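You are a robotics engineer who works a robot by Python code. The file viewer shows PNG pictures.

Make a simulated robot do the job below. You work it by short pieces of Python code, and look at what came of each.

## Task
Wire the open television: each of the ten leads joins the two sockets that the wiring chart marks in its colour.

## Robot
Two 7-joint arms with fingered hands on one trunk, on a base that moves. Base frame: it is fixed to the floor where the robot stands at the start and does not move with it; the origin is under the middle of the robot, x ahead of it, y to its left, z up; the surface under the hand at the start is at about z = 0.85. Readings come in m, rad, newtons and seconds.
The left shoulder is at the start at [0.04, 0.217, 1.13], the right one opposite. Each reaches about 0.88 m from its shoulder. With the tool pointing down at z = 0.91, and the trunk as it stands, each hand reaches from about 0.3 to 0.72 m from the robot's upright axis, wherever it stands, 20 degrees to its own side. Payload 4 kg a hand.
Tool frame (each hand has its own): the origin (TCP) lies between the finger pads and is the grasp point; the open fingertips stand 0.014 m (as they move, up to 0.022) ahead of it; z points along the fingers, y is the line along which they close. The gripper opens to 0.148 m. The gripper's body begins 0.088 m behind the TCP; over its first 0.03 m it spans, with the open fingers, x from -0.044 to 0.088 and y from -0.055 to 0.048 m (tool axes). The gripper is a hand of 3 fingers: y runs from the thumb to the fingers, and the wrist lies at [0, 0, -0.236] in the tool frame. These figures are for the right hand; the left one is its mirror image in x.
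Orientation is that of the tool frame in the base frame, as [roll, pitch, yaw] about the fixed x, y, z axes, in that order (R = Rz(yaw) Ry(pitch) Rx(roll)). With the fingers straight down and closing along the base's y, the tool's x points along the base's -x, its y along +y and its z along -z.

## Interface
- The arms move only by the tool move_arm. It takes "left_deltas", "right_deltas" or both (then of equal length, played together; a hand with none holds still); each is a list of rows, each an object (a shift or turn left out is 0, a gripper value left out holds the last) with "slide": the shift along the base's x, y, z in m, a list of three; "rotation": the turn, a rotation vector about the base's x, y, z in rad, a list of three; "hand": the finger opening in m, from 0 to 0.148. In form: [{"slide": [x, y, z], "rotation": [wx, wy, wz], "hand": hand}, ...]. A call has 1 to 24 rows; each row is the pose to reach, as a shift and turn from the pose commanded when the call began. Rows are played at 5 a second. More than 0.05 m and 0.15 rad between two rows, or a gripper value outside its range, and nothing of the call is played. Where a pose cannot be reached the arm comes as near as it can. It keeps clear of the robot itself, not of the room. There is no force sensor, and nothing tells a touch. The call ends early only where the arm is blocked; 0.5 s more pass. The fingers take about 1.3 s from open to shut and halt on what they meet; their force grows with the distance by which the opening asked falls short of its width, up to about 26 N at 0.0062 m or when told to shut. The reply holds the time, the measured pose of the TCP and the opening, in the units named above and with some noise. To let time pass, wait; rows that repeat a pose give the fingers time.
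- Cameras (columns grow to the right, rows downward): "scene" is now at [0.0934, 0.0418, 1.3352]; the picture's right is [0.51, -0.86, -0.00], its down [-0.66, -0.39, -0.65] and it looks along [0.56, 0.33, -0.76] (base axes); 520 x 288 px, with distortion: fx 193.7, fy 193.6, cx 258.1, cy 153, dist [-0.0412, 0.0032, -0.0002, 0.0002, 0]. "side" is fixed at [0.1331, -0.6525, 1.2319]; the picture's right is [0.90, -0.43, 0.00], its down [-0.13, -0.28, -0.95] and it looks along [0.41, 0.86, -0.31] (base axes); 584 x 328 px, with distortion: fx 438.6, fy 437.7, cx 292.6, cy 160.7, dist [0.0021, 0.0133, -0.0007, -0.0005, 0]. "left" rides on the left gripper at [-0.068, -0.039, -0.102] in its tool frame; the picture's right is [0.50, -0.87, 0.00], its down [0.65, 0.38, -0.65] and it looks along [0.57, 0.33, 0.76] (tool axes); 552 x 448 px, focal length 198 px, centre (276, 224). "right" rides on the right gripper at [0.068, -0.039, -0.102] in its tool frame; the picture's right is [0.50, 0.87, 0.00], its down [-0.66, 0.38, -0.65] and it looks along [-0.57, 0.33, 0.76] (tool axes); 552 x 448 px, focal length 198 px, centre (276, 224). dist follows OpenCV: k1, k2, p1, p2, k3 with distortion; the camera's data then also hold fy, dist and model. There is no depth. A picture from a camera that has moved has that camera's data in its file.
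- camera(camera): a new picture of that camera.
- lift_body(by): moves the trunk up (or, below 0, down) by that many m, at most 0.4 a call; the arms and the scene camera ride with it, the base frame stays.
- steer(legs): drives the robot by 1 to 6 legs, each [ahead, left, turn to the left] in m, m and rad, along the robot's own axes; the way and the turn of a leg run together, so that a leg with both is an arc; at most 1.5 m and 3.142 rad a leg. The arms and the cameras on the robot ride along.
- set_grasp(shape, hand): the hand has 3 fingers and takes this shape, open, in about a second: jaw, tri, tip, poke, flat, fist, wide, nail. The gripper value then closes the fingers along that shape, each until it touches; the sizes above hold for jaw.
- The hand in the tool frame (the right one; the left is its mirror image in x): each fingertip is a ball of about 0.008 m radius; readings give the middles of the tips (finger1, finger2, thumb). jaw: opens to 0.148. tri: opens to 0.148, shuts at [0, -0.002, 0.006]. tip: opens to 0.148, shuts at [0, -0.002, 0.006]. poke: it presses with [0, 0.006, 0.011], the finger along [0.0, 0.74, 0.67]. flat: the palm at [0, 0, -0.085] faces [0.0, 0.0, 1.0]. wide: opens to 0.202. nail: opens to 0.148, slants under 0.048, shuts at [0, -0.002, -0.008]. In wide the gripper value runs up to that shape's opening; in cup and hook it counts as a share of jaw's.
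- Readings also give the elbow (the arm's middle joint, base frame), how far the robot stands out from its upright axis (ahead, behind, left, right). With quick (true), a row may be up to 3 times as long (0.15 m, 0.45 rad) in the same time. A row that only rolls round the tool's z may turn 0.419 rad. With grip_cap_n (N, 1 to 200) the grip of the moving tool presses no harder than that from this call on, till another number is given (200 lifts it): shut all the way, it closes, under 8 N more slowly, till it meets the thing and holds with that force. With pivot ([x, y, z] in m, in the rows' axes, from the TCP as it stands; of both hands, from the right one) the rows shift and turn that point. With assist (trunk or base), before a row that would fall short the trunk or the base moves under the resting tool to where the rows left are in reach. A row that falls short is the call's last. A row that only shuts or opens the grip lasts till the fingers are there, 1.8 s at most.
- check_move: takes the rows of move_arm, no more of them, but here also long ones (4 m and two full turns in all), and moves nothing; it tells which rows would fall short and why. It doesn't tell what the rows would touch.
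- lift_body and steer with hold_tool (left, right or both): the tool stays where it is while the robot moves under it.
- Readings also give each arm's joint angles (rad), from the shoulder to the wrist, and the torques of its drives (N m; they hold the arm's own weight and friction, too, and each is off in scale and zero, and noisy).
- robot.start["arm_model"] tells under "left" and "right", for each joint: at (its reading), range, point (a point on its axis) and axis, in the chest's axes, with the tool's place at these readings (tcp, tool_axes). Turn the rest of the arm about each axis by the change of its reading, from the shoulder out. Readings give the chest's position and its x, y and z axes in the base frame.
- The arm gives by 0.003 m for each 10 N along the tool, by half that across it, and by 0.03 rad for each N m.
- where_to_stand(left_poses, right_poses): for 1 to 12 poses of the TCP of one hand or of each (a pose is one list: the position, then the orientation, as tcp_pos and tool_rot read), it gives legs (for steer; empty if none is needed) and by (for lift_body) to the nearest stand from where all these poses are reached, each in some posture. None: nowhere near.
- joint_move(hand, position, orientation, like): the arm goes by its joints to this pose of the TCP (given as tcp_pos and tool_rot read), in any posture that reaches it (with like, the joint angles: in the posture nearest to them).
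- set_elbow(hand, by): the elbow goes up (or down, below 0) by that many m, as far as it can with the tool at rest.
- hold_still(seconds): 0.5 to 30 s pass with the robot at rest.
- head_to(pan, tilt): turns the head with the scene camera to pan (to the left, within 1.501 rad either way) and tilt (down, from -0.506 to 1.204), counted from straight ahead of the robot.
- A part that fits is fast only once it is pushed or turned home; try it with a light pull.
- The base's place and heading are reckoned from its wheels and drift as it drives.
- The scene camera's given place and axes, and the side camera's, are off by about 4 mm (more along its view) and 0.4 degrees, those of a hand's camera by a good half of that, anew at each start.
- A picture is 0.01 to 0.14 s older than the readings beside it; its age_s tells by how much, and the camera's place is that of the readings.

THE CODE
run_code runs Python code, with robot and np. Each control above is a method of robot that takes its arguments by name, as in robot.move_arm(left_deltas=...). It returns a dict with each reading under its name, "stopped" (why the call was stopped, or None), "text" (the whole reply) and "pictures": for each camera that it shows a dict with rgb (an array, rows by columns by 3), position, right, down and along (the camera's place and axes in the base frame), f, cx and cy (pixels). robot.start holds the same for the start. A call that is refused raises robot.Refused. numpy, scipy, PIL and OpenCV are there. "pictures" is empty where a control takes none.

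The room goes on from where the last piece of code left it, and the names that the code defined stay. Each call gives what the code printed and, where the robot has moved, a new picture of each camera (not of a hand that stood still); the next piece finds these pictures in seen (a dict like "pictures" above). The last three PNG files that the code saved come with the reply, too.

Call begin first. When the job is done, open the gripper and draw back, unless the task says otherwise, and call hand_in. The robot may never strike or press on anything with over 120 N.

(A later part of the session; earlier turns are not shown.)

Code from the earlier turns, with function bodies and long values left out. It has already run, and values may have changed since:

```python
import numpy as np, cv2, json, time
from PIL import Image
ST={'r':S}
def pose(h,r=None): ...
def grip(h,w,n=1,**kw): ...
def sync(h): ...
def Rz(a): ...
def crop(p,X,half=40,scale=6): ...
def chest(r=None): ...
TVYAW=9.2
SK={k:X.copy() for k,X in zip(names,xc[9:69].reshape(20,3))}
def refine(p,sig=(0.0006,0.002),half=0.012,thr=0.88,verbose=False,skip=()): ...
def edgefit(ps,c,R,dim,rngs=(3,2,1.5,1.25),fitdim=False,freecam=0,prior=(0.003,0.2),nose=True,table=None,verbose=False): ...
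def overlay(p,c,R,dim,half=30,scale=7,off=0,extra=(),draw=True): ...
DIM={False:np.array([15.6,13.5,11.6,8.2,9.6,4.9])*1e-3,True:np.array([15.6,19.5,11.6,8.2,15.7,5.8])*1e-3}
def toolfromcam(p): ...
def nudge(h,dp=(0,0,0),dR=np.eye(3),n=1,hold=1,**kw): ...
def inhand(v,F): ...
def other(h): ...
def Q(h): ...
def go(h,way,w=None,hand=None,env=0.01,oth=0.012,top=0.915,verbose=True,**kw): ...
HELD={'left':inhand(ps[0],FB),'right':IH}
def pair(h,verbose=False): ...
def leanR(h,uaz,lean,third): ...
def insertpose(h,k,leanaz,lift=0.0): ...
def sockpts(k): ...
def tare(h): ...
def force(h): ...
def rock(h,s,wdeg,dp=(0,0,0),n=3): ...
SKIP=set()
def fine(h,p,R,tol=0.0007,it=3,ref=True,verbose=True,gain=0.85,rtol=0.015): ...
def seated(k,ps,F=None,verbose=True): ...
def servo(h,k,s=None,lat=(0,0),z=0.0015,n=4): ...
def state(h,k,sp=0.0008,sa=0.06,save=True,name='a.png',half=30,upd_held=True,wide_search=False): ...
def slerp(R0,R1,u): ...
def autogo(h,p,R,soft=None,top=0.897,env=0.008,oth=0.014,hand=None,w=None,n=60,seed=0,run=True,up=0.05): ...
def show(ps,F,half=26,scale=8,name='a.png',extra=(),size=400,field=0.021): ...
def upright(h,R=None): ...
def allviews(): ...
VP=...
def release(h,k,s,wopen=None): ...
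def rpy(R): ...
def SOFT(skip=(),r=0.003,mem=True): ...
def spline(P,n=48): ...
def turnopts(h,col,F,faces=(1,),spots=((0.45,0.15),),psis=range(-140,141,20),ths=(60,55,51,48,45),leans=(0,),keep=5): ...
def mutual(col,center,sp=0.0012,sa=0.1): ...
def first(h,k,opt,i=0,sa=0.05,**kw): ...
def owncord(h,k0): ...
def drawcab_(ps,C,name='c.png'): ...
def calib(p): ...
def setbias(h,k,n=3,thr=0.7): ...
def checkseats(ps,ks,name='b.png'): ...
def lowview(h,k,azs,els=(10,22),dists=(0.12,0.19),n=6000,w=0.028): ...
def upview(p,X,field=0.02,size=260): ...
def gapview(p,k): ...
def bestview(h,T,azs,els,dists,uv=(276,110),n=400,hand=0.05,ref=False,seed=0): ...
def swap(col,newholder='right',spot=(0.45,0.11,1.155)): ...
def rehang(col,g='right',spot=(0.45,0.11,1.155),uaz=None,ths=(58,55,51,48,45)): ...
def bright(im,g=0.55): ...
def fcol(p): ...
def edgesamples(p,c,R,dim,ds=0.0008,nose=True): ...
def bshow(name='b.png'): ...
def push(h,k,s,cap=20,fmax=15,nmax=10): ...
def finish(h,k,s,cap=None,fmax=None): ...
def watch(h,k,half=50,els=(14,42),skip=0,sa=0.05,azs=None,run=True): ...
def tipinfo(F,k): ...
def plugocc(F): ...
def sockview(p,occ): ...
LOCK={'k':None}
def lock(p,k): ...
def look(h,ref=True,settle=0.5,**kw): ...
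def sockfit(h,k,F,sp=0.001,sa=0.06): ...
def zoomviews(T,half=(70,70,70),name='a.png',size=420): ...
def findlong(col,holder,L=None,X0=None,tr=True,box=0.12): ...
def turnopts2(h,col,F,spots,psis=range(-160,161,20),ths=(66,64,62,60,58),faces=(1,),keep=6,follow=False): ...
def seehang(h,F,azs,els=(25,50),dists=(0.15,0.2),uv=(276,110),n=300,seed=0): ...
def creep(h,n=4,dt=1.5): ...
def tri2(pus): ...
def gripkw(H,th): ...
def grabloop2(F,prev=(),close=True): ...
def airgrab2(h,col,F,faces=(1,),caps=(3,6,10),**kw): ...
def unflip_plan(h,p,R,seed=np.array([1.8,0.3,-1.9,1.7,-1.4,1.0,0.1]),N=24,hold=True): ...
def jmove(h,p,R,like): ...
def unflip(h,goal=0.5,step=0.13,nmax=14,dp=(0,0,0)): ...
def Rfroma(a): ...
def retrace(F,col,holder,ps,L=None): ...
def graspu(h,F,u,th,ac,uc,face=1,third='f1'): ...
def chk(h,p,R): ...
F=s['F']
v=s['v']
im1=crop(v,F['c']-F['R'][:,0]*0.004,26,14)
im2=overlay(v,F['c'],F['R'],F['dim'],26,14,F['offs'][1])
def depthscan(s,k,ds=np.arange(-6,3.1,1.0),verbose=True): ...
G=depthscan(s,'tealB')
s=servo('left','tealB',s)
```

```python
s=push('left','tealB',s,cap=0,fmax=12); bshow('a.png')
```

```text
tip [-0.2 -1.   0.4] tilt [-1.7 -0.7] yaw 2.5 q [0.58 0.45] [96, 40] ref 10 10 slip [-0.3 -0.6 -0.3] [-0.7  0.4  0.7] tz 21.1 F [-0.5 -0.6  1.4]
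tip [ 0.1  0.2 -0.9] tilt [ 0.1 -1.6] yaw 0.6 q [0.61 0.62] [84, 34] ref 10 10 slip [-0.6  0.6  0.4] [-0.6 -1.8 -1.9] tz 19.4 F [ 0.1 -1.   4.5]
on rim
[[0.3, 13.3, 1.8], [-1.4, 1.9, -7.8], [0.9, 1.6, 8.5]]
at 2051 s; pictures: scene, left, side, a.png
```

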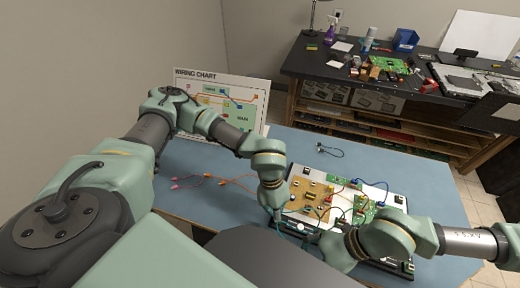

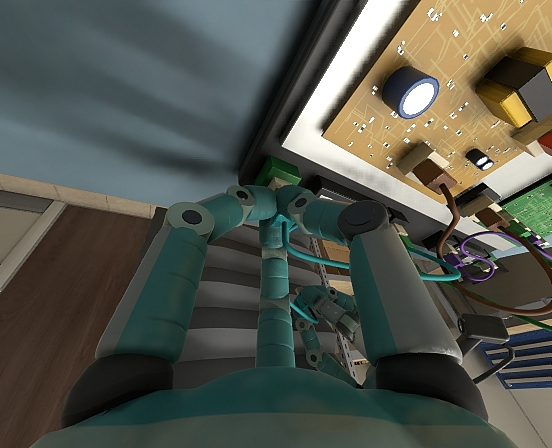

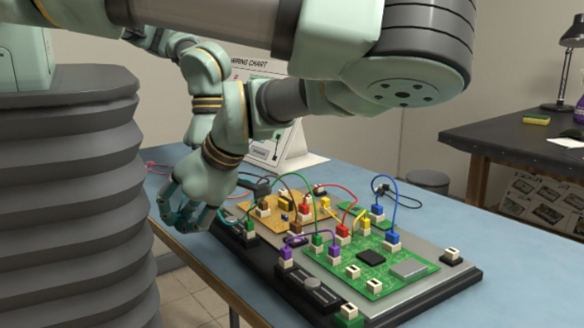

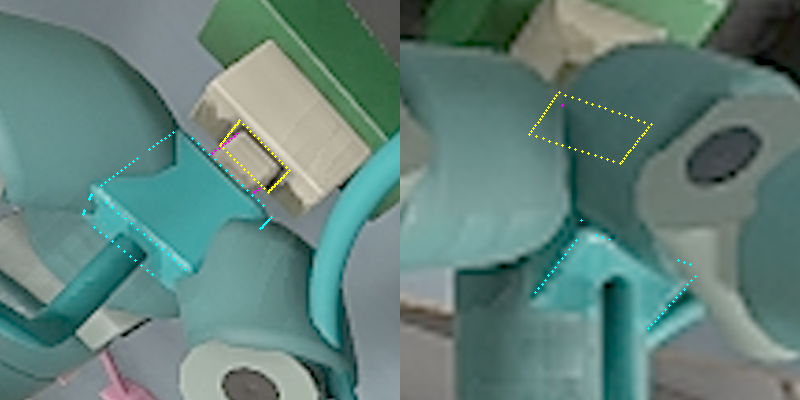

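```python
o=s['o']; im=upview(o,SK['tealB']+[0,0,0.004],0.014,700); Image.fromarray(im).save('a.png')
```

```text
at 2051 s; pictures: a.png
```

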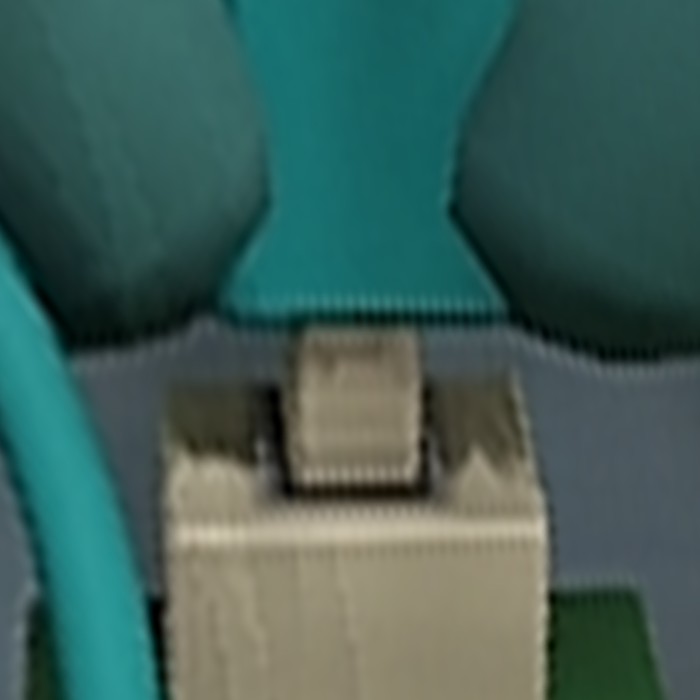

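```python
rock('left',s,[0,0,0],(0,0,0.0018),n=2); rock('left',s,[0,0,0],(0,-0.0012,0),n=1)
s=state('left','tealB',save=False); ims=[upview(s['o'],SK['tealB']+[0,0,0.004],0.014,350)]
for i in range(2):
    rock('left',s,[0,0,0],(0,0,-0.002),n=2); s=state('left','tealB',save=False); ims.append(upview(s['o'],SK['tealB']+[0,0,0.004],0.014,350))
Image.fromarray(np.hstack(ims)).save('a.png')
```

```text
tip [-0.1 -1.  -0.8] tilt [ 1.1 -1.2] yaw -0.3 q [0.71 0.41] [87, 49] ref 10 10 slip [0.1 0.4 0.8] [ 0.4 -1.  -0.8] tz 18.7 F [0.5 1.7 1.2]
tip [-0.1 -1.6 -1.3] tilt [-0.  -1.8] yaw -0.7 q [0.57 0.41] [91, 44] ref 10 10 slip [-0.5 -0.8 -0.6] [-0.7  1.  -0.4] tz 18.8 F [0.1 0.  2.7]
tip [-0.4 -3.9 -2.7] tilt [-2.4 -6.6] yaw -1.5 q [0.54 0.49] [82, 35] ref 10 10 slip [ 0.9 -0.6  0.3] [-5.1  1.6 -1. ] tz 17.0 F [0.4 2.1 6.4]
at 2056 s; pictures: scene, side, a.png
```

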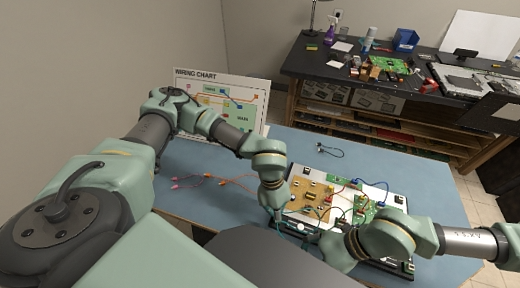

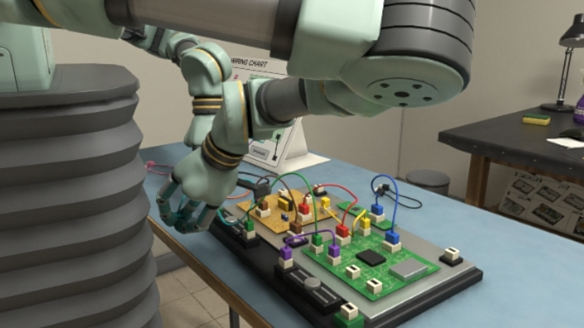

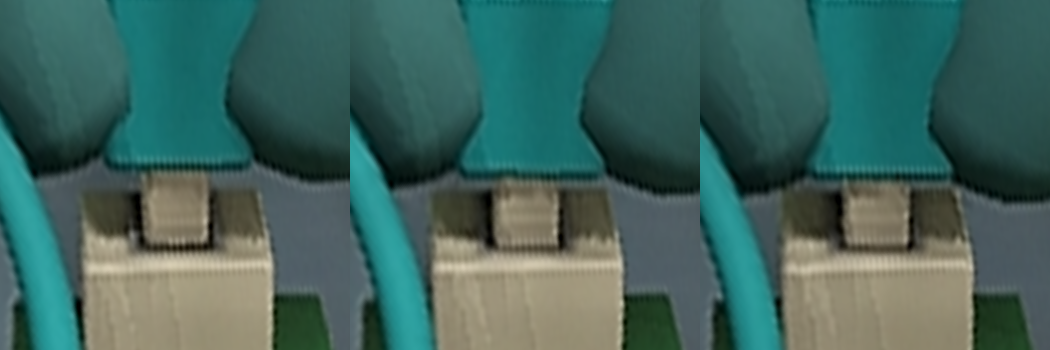

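```python
ims=[]
for w_,dp in (([3,0,0],(0,0.0006,0.0005)),([0,0,0],(0,0,-0.0015)),([0,0,0],(0,0,-0.0015))):
    rock('left',s,w_,dp,n=2); s=state('left','tealB',save=False); ims.append(upview(s['o'],SK['tealB']+[0,0,0.007],0.016,400))
Image.fromarray(np.hstack(ims)).save('a.png'); show([s['o'],s['v']],s['F'],30,8,'b.png')
```

```text
tip [-0.1 -1.7 -1.9] tilt [-0.7 -0.7] yaw -0.6 q [0.59 0.5 ] [86, 40] ref 10 0 slip [-0.1  0.6  0.3] [ 2.9 -1.2  0.8] tz 18.1 F [0.6 0.8 3.1]
tip [-0.1 -1.  -2.7] tilt [-0.6  0.5] yaw 0.0 q [0.53 0.43] [83, 49] ref 10 10 slip [-0.6  0.6  0.2] [1.2 0.1 0.6] tz 17.0 F [0.7 1.7 5.6]
tip [-0.2 -1.2 -3.4] tilt [-1.4  0.1] yaw 0.2 q [0.61 0.58] [72, 36] ref 10 10 slip [ 0.1 -0.2  0.2] [-0.5  0.9  0.1] tz 16.1 F [0.6 2.1 8.1]
at 2061 s; pictures: scene, side, a.png, b.png
```

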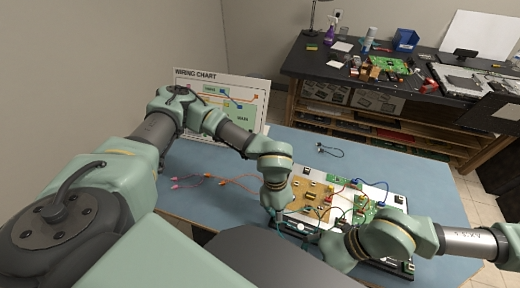

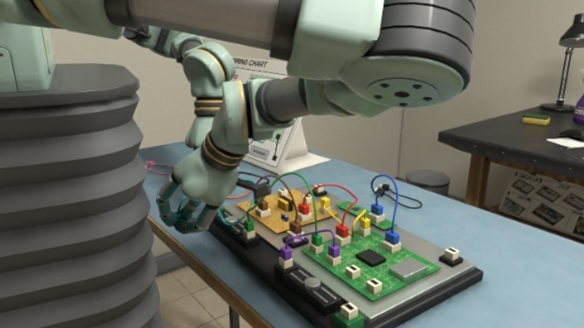

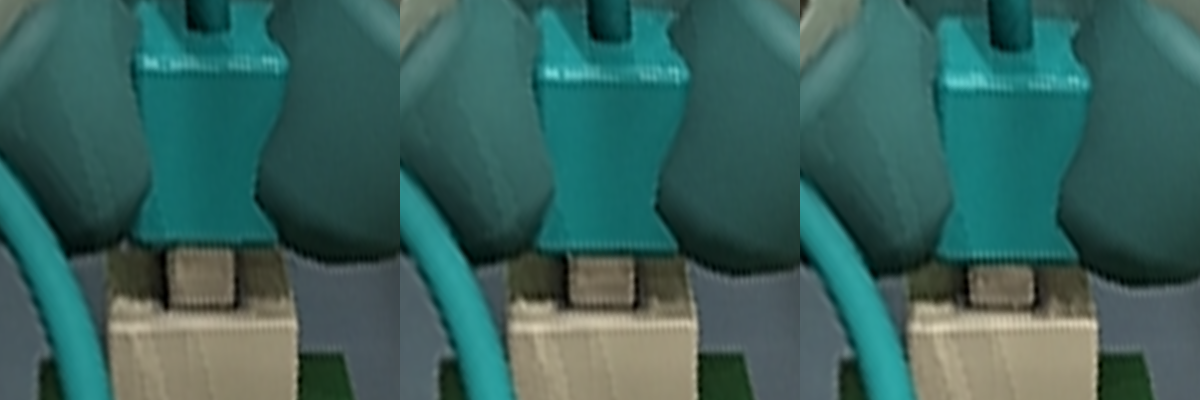

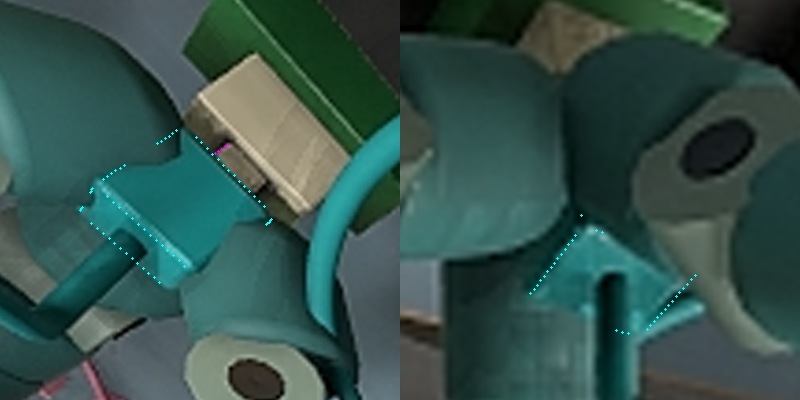

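```python
ims=[]
for i in range(3):
    rock('left',s,[0,0,0],(0,0.0003,-0.002),n=2); s=state('left','tealB',save=False); ims.append(upview(s['o'],SK['tealB']+[0,0,0.007],0.016,400))
    if s['force'][2]>12 or s['tip'][2]<-6.2: break
Image.fromarray(np.hstack(ims)).save('a.png')
```

```text
tip [-0.4 -0.7 -4.4] tilt [-2.1 -1.1] yaw 1.5 q [0.63 0.57] [84, 47] ref 10 0 slip [-0.3 -1.   0.4] [-1.3  0.4  1.5] tz 14.8 F [0.2 2.6 9.5]
tip [-1.4 -1.  -6.8] tilt [-4.8  2.5] yaw -2.6 q [0.47 0.53] [75, 34] ref 10 0 slip [ 0.1 -0.5 -0.9] [ 3.1  3.3 -4.2] tz 13.1 F [ 0.1  2.1 12.4]
at 2063 s; pictures: scene, side, a.png
```

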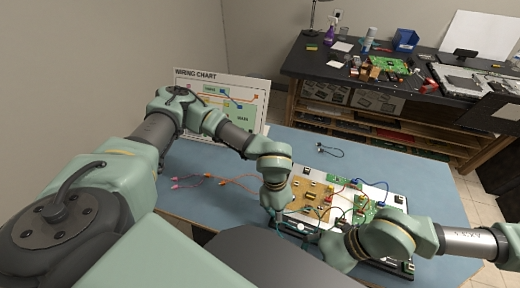

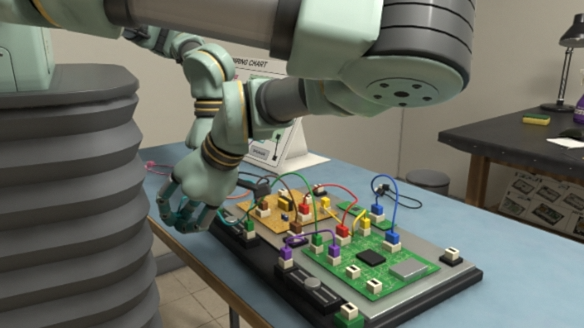

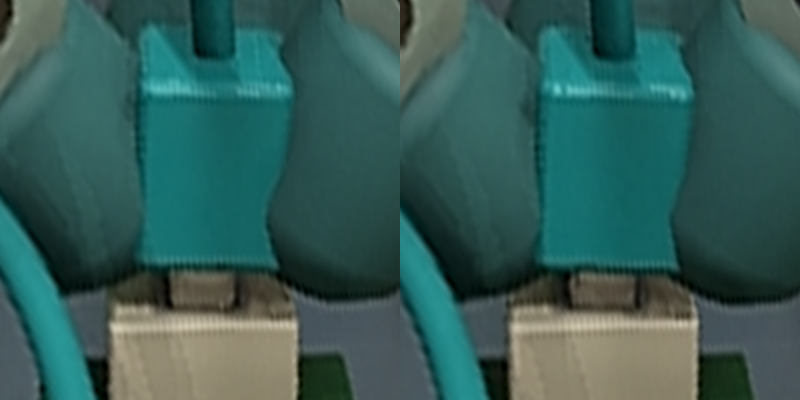

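```python
F=release('left','tealB',s); bshow('a.png')
```

```text
unload F [ 4.3  0.6 -2.2]
tealB tip [-0.82 -1.   -6.45] tilt [-3.1  1.8] q [0.44 0.8 ] ref [10, 10]
at 2068 s; pictures: scene, left, side, a.png
```

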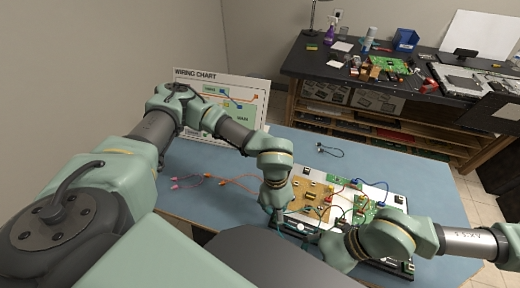

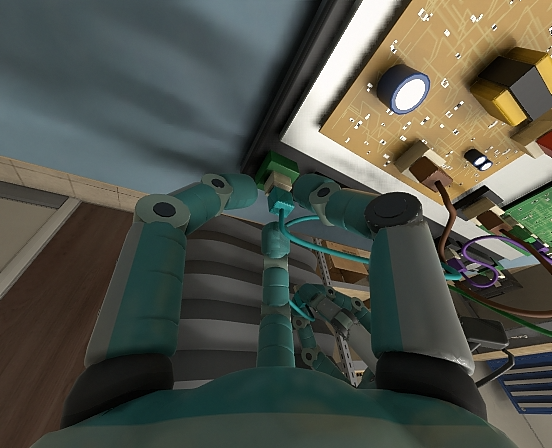

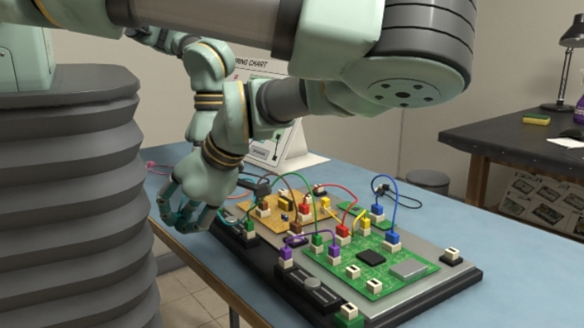

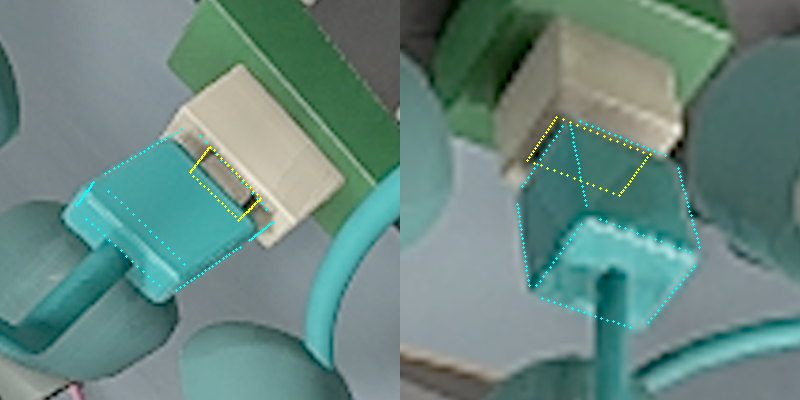

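```python
def presshome(h,k,R=None,fmax=16,observe=True,dz=0.0):
    Rp=upright(h) if R is None else R; pp=SK[k]+[0,0,0.016+0.0065+0.0045+0.004+dz]
    SKIP.add(k); go(h,[(pp+[0,0,0.002],Rp)],top=0.896,env=-0.002,oth=0.005,verbose=False,step=0.012,rstep=0.08); SKIP.discard(k)
    fine(h,pp,Rp,it=2,verbose=False); grip(h,0.006,grip_cap_n=26); v=fine(h,pp,Rp,it=1,tol=0.0009); tare(h); log=[]; down=0
    for i in range(9):
        nudge(h,[0,0,-0.003],n=2,hold=2); down+=0.003; v=look(h,settle=0); Fz=force(h)[2]; log.append((round(float(Fz),1),round(float((toolfromcam(v)[0][2]-0.896)*1000),1)))
        if Fz>fmax: break
    print('press (F,tz)',log,np.round(np.hypot(*v['tips'][:,:2].T)*1000,1))
    nudge(h,[0,0,down-0.001-dz],n=4,hold=1); grip(h,0.028); nudge(h,[0,0,0.008],n=2,hold=1)
    v,o,pt,Rt=pair(h); ps=[o,v] if observe else [v]; F=seated(k,ps); show(ps,F,extra=[(sockpts(k),(255,255,0))])
    if observe: Image.fromarray(upview(o,SK[k]+[0,0,0.007],0.016,400)).save('b.png')
    return F
F=presshome('left','tealB',dz=0.003); print(ST['r']['right_width'])
```

```text
fine [[-0.3, -0.2, -0.3]] [-0.1 -0.2 -0.1]
press (F,tz) [(0.2, 31.7), (6.3, 30.9), (8.0, 29.1), (7.5, 26.3), (15.9, 26.5), (20.2, 25.7)] [11.  11.8 10.9]
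tealB tip [-0.35  1.82 -8.05] tilt [-3.7  7. ] q [0.49 0.68] ref [10, 10]
0.0075
at 2085 s; pictures: scene, left, side, a.png, b.png
```

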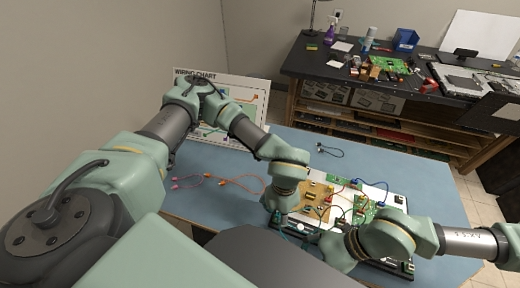

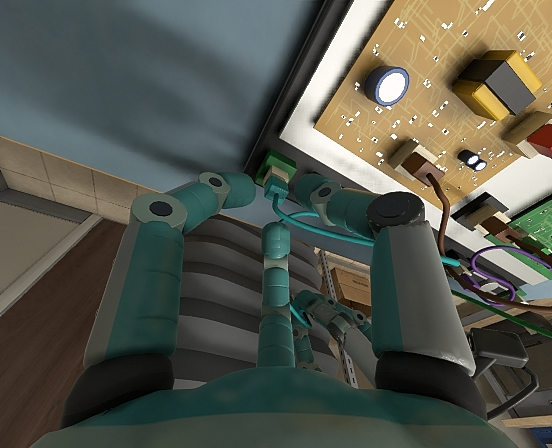

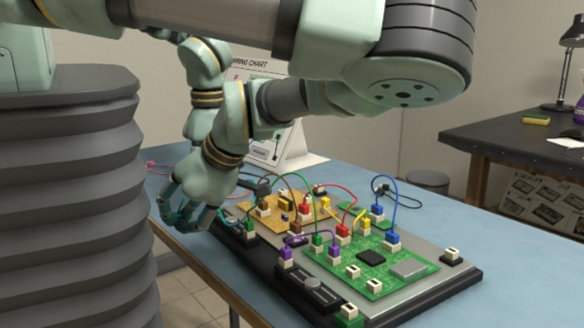

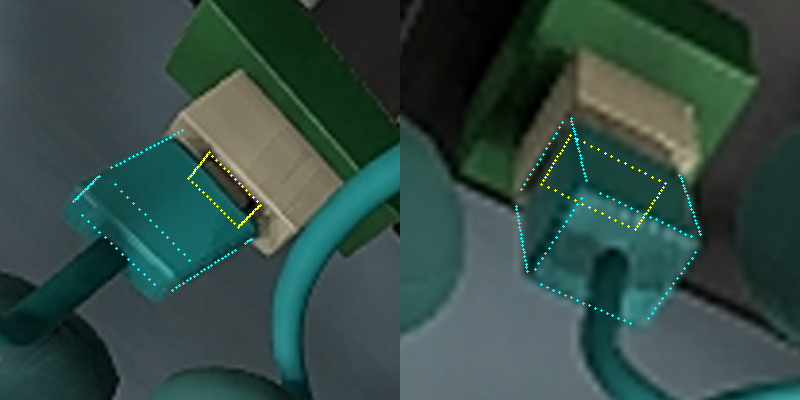

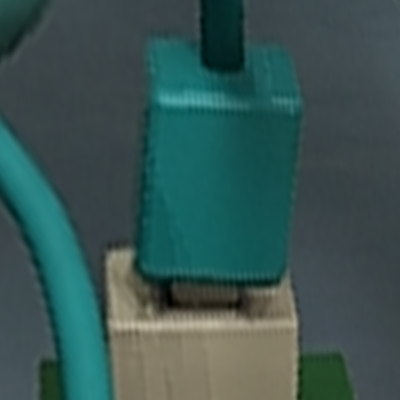

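```python
print(chest())
```

```text
(array([ 0.0057, -0.001 ,  1.2831]), array([[ 1.    ,  0.    ,  0.0042],
       [ 0.    ,  1.    ,  0.0001],
       [-0.0042, -0.0001,  1.    ]]))
at 2085 s; pictures: none, as the robot has not moved
```

```python
sync('left'); nudge('left',[0,0.0,0.03],n=3); nudge('left',[0,0.03,0.05],n=3)
LOCK['k']=None; OFFS=[]
for azs,els in (((120,170),(50,70)),((60,100),(35,55))):
    v=bestview('left',(0.51,0.09,0.896),azs,els,(0.16,0.2),uv=(276,100))
    for i in range(2):
        v=look('left',ref=False); q=refine(v,sig=(0.005,0.002),thr=0.8,verbose=True); OFFS.append(q['corr'][:3])
```

```text
autogo left try 0 env 0.028 oth 0.035 [ 1.33  0.54 -1.65  2.09 -2.62  1.57  1.05] 6
[122.68  68.65   0.16]
refine n 2 of 2 corr [ 0.4  0.2 -0.6 -0.1 -0.  -1. ] e [0.04 0.05]
refine n 2 of 2 corr [ 0.4  0.2 -0.6 -0.1 -0.  -1. ] e [0.04 0.05]
autogo left try 0 env 0.033 oth 0.051 [ 1.2   0.73 -1.41  1.85 -1.97  1.24  0.69] 4
[86.78 50.88  0.16]
refine n 3 of 3 corr [ 0.4  0.4 -0.6  0.4  1.3  1.3] e [0.06 0.13 0.25]
refine n 3 of 3 corr [ 0.4  0.4 -0.6  0.4  1.3  1.3] e [0.06 0.13 0.25]
at 2093 s; pictures: scene, left, side
```

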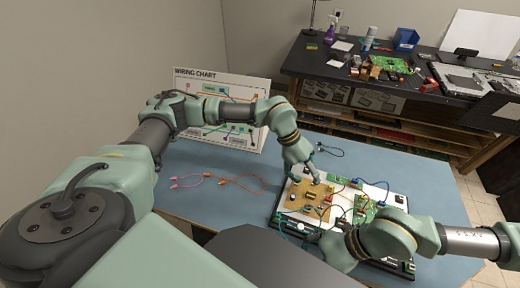

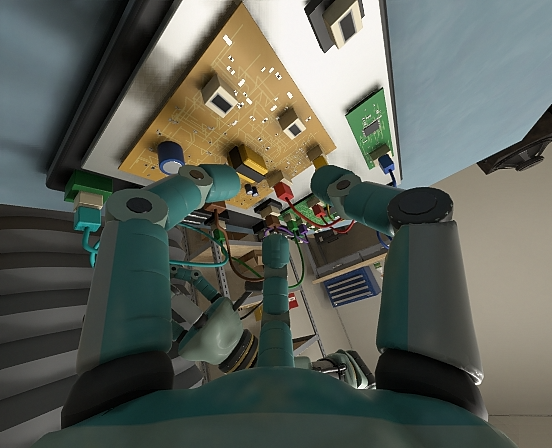

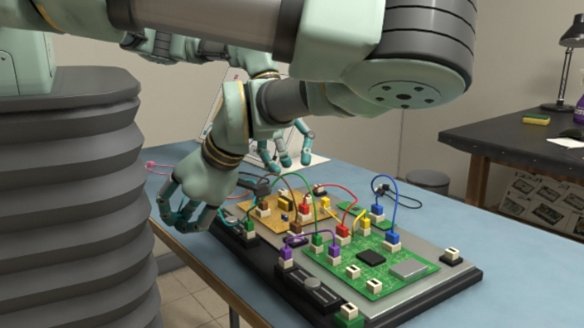

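```python
print(SK['tealB'],DIM)
print('locks at the last state',s['o'].get('lock'),s['v'].get('lock'))
vL=lowview('left','tealB',(0,80),els=(12,28)); vR=look('right')
Image.fromarray(np.hstack([upview(p,SK['tealB']+[0,0,0.005],0.022,550) for p in (vL,vR)])).save('a.png')
for p in (vL,vR): print(p['nref'],lock(p,'tealB').get('lock'))
```

```text
[0.3337 0.1117 0.896 ] {False: array([0.0156, 0.0135, 0.0116, 0.0082, 0.0096, 0.0049]), True: array([0.0156, 0.0195, 0.0116, 0.0082, 0.0157, 0.0058])}
locks at the last state [ 0.0001 -0.     -0.0006] None
autogo left try 0 env 0.033 oth 0.066 [ 0.99  0.95 -1.45  1.94 -1.41  1.55 -0.12] 8
tealB [75.82 22.33  0.12] [0.2626 0.142  0.9633]
0 None
0 [-0.0003 -0.0013  0.0002]
at 2097 s; pictures: scene, left, side, a.png
```

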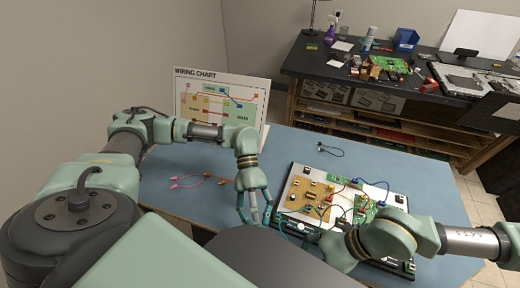

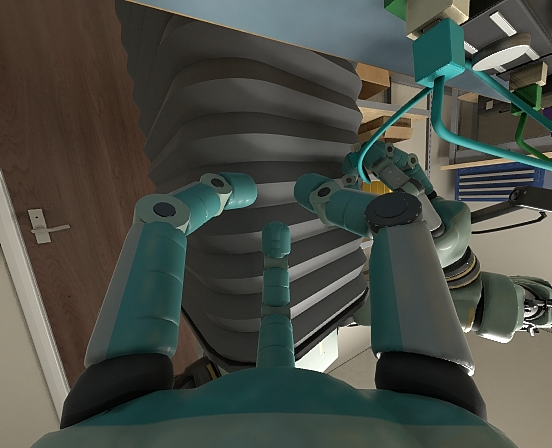

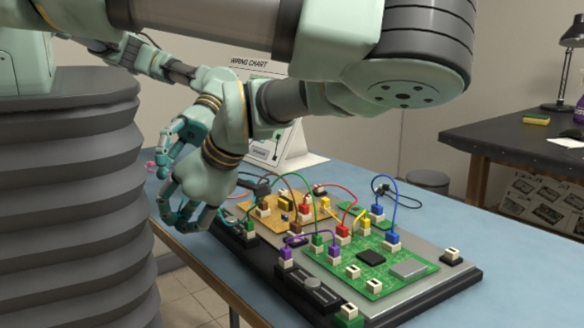

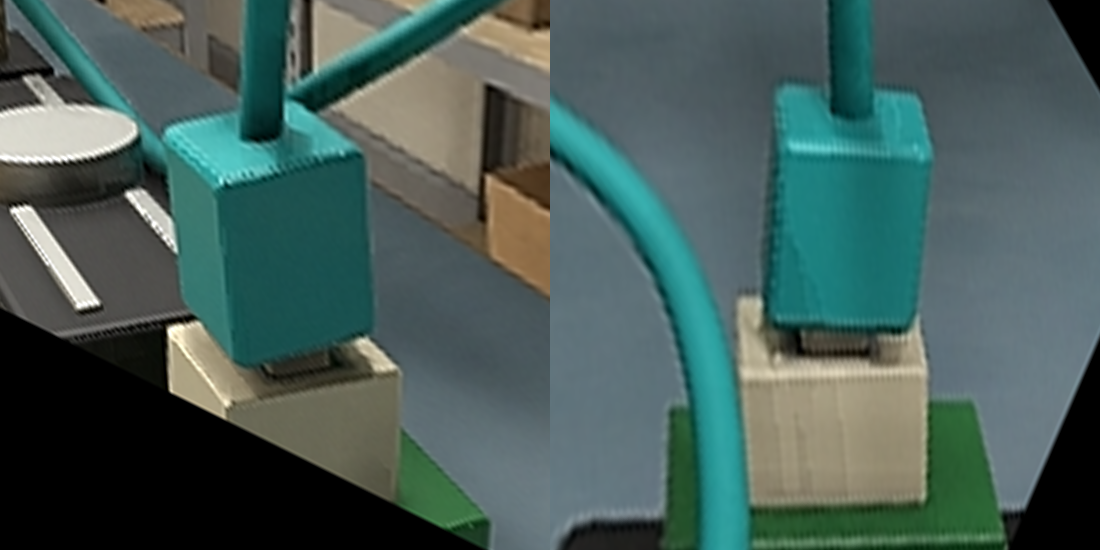

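```python
def press2(h,k,Rp,dz=0.002,fmax=15,wclose=0.002,lat=(0,0),watch_=True,nmax=9):
    o=other(h); pp=SK[k]+[0,0,0.031+dz]+Rz(TVYAW)@np.array([lat[0],lat[1],0]); ims=[]
    snap=lambda:ims.append(upview(look(o,settle=0),SK[k]+[0,0,0.010],0.02,300)) if watch_ else None
    SKIP.add(k)
    try: go(h,[(pp+[0,0,0.002],Rp)],top=0.896,env=-0.002,oth=0.005,verbose=False,step=0.012,rstep=0.08)
    finally: SKIP.discard(k)
    fine(h,pp,Rp,it=2,verbose=False); grip(h,wclose,grip_cap_n=26); v=fine(h,pp,Rp,it=1,tol=0.0009); print('lock',v.get('lock')); tare(h); log=[]; snap()
    for i in range(nmax):
        nudge(h,[0,0,-0.003],n=2,hold=2); v=look(h,settle=0); Fz=force(h)[2]; log.append((round(float(Fz),1),round(float((toolfromcam(v)[0][2]-0.896)*1000),1)))
        if Fz>5 and len(ims)<2: snap()
        if Fz>fmax: break
    snap(); print('press (F,tz)',log,np.round(np.hypot(*v['tips'][:,:2].T)*1000,1),'F',np.round(force(h),1)); ul=[]
    nudge(h,[0,0,0.0003*Fz],n=2,hold=2)
    for i in range(5):
        Fz=force(h)[2]; ul.append(round(float(Fz),1))
        if Fz<2.0: break
        nudge(h,[0,0,0.0015],hold=2)
    grip(h,0.028); nudge(h,[0,0,0.012],n=3,hold=1); print('unload',ul); snap()
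    if ims: Image.fromarray(np.hstack(ims)).save('a.png')
LOCK['k']='tealB'; Rp=leanR('left',99,0,'f1')
autogo('left',SK['tealB']+[0,0.035,0.085],Rp,soft=SOFT(),hand=0.04); go('left',[(SK['tealB']+[0,0.02,0.05],Rp)],top=0.896,env=0.0,verbose=False)
```

```text
autogo left try 0 env 0.044 oth 0.095 [ 1.44  0.69 -1.68  2.39 -2.35  1.83  0.77] 8
at 2100 s; pictures: scene, left, side
```

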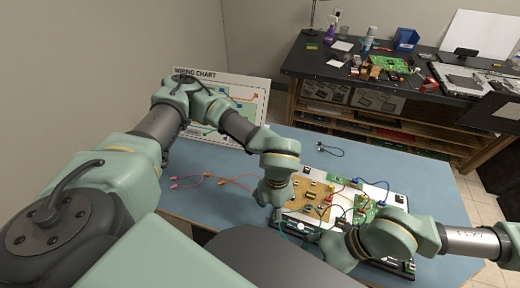

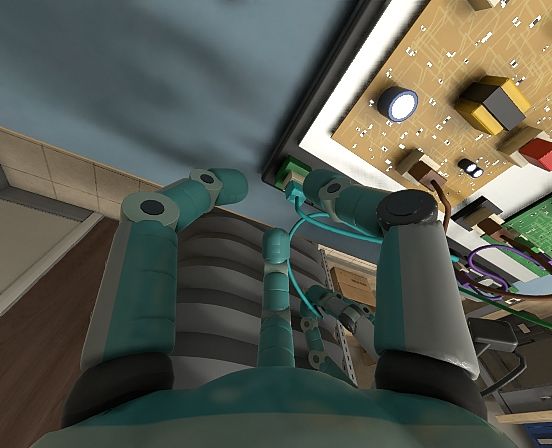

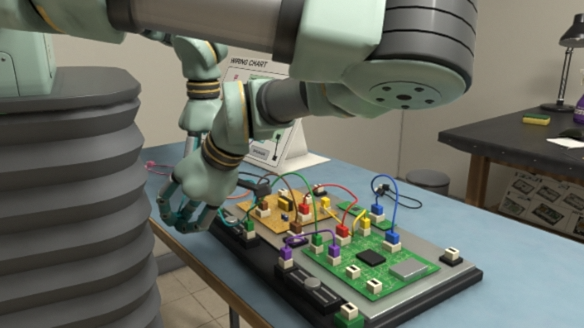

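```python
grip('left',0.028); press2('left','tealB',Rp,dz=0.002,lat=(-0.0005,0))
```

```text
fine [[-0.9, 0.8, -1.5], [-0.1, 0.4, -0.4]] [ 0.   0.3 -0. ]
lock [-0.0003  0.      0.0003]
press (F,tz) [(3.7, 31.5), (6.7, 30.2), (12.3, 30.6), (19.7, 30.8)] [5.3 4.2 4.6] F [-2.5  0.1 19.7]
unload [6.6, 3.3, -1.8]
at 2115 s; pictures: scene, left, side, a.png
```

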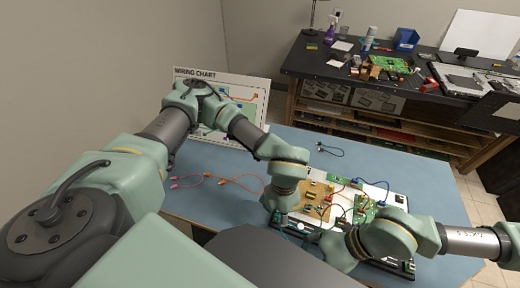

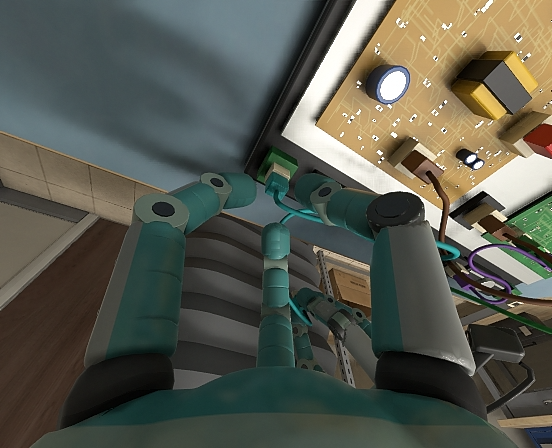

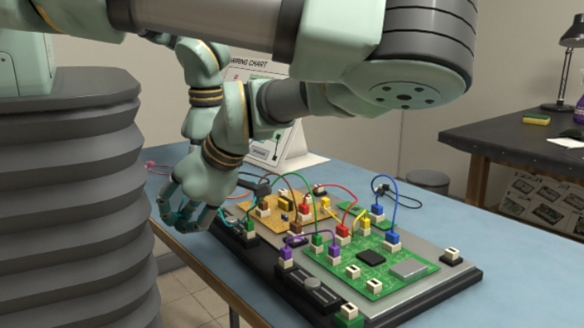

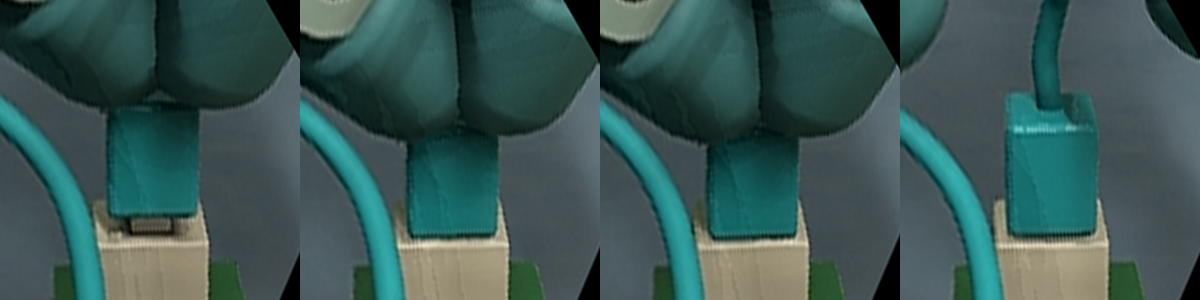

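```python
LOCK['k']=None
sync('left'); nudge('left',[0,0.01,0.03],n=3); nudge('left',[0.02,0.05,0.04],n=3)
autogo('left',np.array([0.46,0.18,1.10]),VP['left'][1],soft=SOFT(),hand=0.05)
p,R=pose('right'); pI,RI,yd=insertpose('right','tealA',-81)
go('right',[(p+[0.005,-0.005,0.05],R),(np.array([0.29,-0.04,1.06]),slerp(R,RI,0.5)),(np.array([0.35,-0.10,1.09]),RI)],top=0.897,step=0.012,rstep=0.08); print(ST['r']['right_width'])
```

```text
autogo left try 0 env 0.109 oth 0.140 [ 1.47  0.99 -1.35  1.96 -1.74  1.5   0.07] 5
route right ok True env 0.065 oth 0.196 lim 0.20 [ 1.93  0.77 -1.91  2.31 -1.62  1.16  0.55] 22
0.0072
at 2124 s; pictures: scene, right, left, side
```

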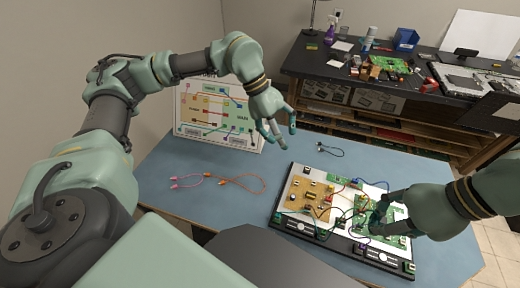

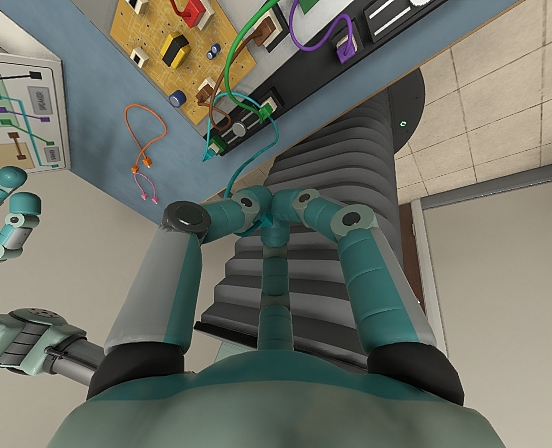

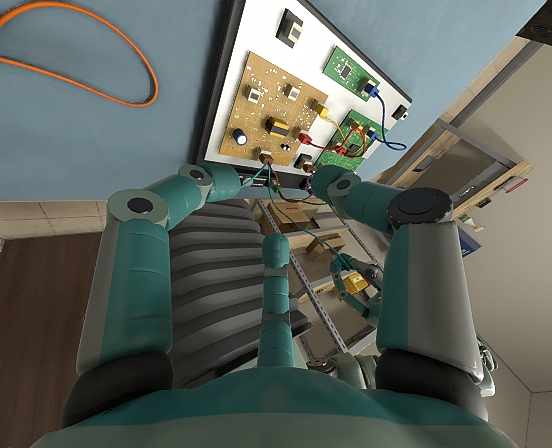

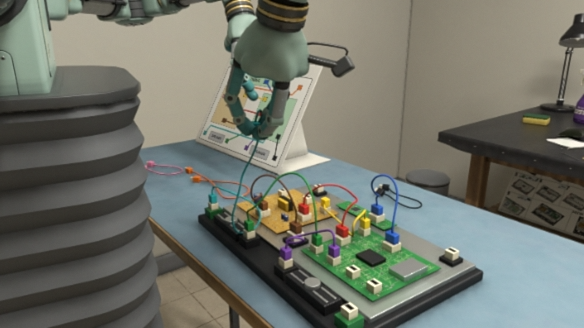

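```python
ps=allviews(); T=np.array([0.35,0.02,0.93]); Image.fromarray(np.hstack([upview(p,T,0.11,460) for p in (ps[1],ps[3],ps[0])])).save('a.png')
```

```text
at 2125 s; pictures: scene, side, a.png
```

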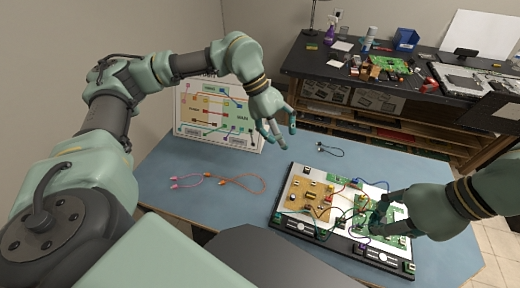

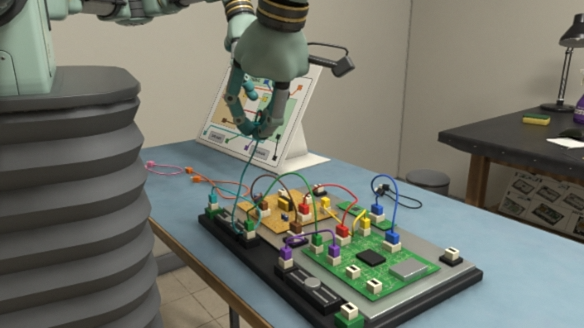

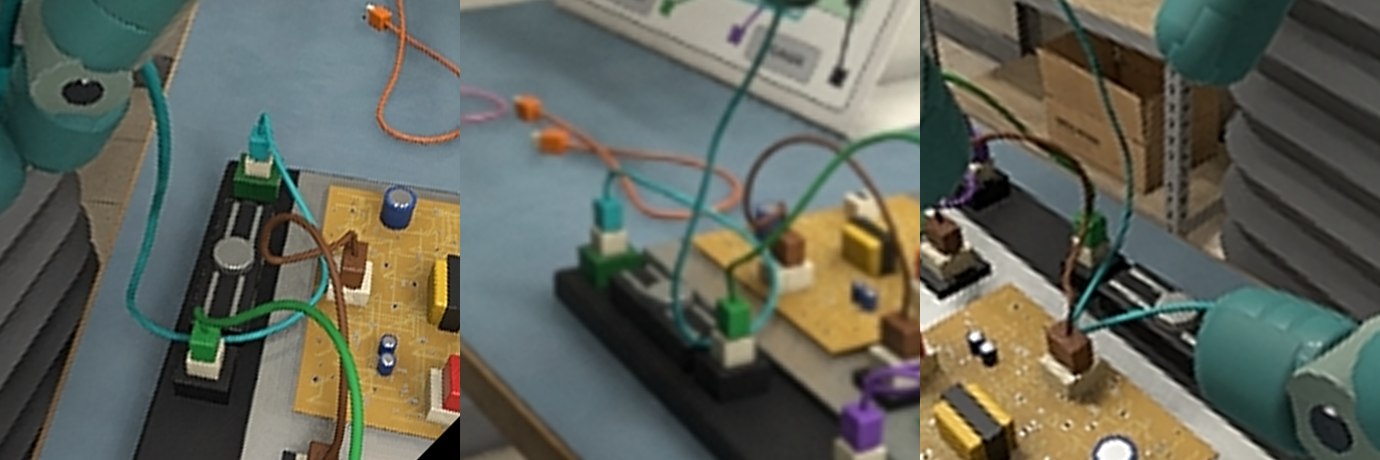

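```python
go('right',[(np.array([0.34,-0.06,1.16]),RI),(np.array([0.36,-0.07,1.21]),RI)],top=0.897,step=0.01,verbose=False); print(ST['r']['right_width'])
ps=allviews(); T=np.array([0.35,0.02,0.98]); Image.fromarray(np.hstack([upview(p,T,0.14,460) for p in (ps[1],ps[3],ps[2])])).save('a.png')
```

```text
0.0075
at 2129 s; pictures: scene, right, side, a.png
```

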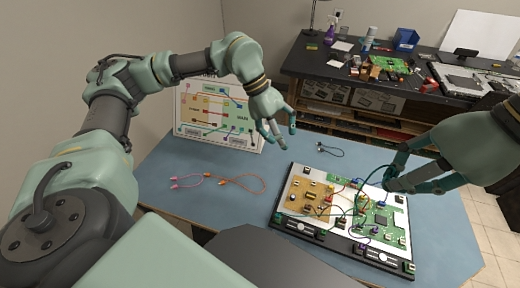

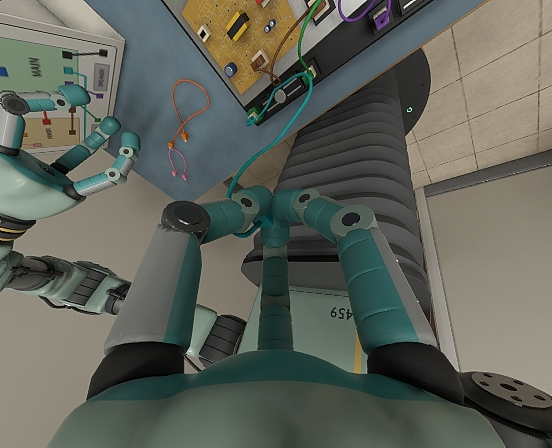

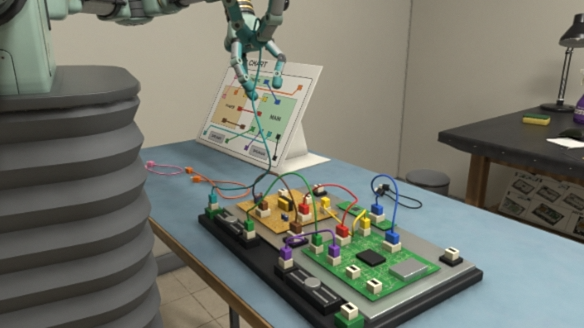

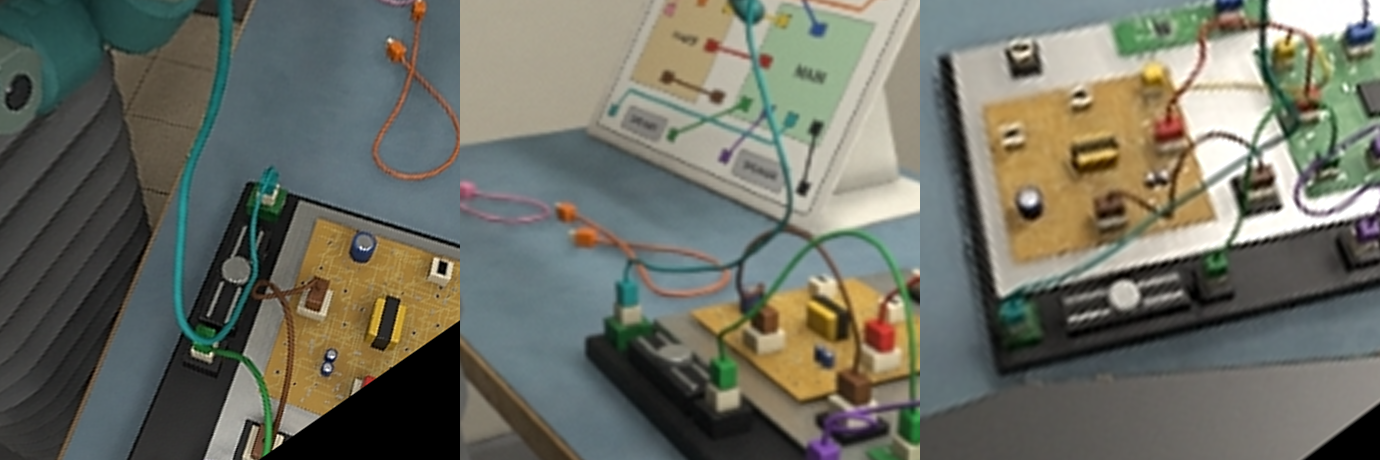

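```python
go('right',[(np.array([0.39,-0.13,1.14]),RI),(np.array([0.435,-0.19,1.03]),RI),(pI+[0,0,0.04],RI),(pI+[0,0,0.016],RI)],top=0.896,env=0.003,step=0.01); print(ST['r']['right_width'])
owncord('right','tealB')
```

```text
route right ok True env 0.012 oth 0.228 lim 0.52 [ 1.58  0.87 -2.05  1.82 -1.62  1.03 -0.06] 36
0.0083
own cord 0.65 [[0.335, 0.09, 0.926], [0.348, 0.038, 0.95], [0.382, -0.025, 0.958], [0.417, -0.079, 0.941], [0.441, -0.173, 0.982], [0.458, -0.203, 0.948]]
at 2138 s; pictures: scene, right, side, c.png
```

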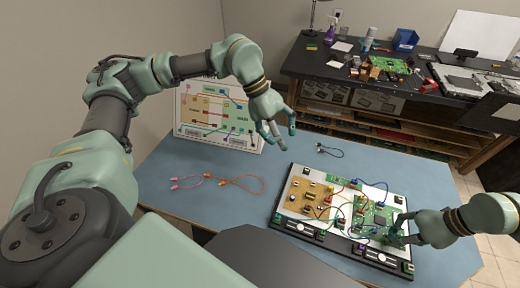

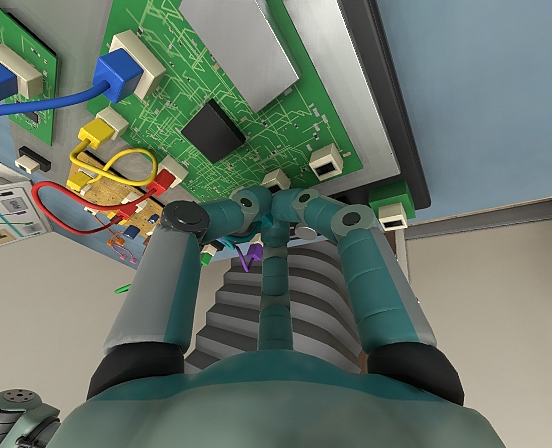

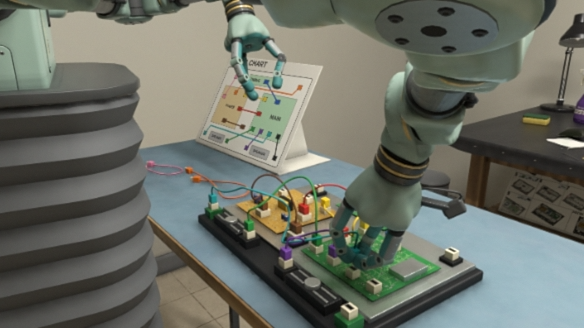

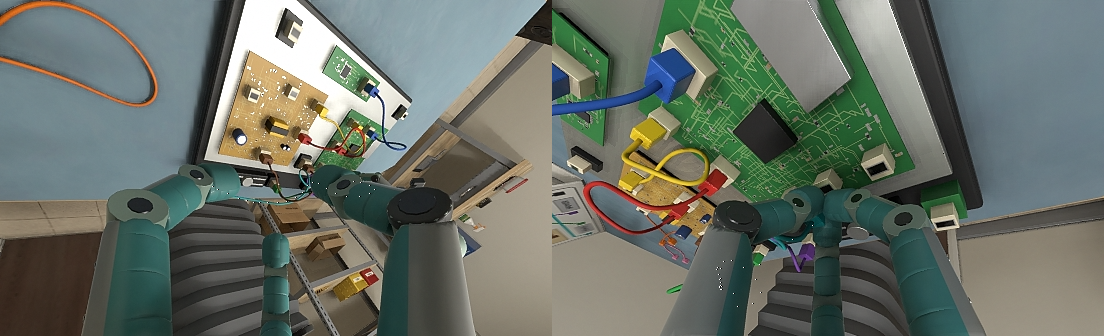

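```python
C=spline([(0.334,0.112,0.912),(0.337,0.09,0.93),(0.35,0.03,0.945),(0.365,-0.03,0.955),(0.375,-0.08,0.935),(0.375,-0.115,0.925),(0.41,-0.15,0.945),(0.44,-0.18,0.96),(0.448,-0.2,0.93)])
ST['own']=np.c_[C[:-4],np.full(44,0.004)]; LOCK['k']='tealA'; grip('left',0.028)
s=watch('right','tealA',half=60,els=(18,42),run=False); print(np.round(Q('left'),2))
```

```text
0.132 [ 0.3185 -0.1891  0.9148] [132.2   32.44   0.18] [452.  63.] -130 0.007
autogo left try 1 env 0.024 oth 0.041 [ 1.17 -0.08 -1.75  1.93 -2.8   1.58  1.49] 19
tip [ 0.1 -1.3  7.7] tilt [-2.2  2.5] yaw -8.6 q [0.67 0.46] [136, 50] ref 12 11 slip [1.  0.1 1.6] [ 1.7  2.7 -8.6] tz 25.5 F [-0.7  0.6  0.3]
[ 1.22 -0.09 -1.78  1.93 -2.77  1.55  1.53]
at 2145 s; pictures: scene, left, side, a.png
```

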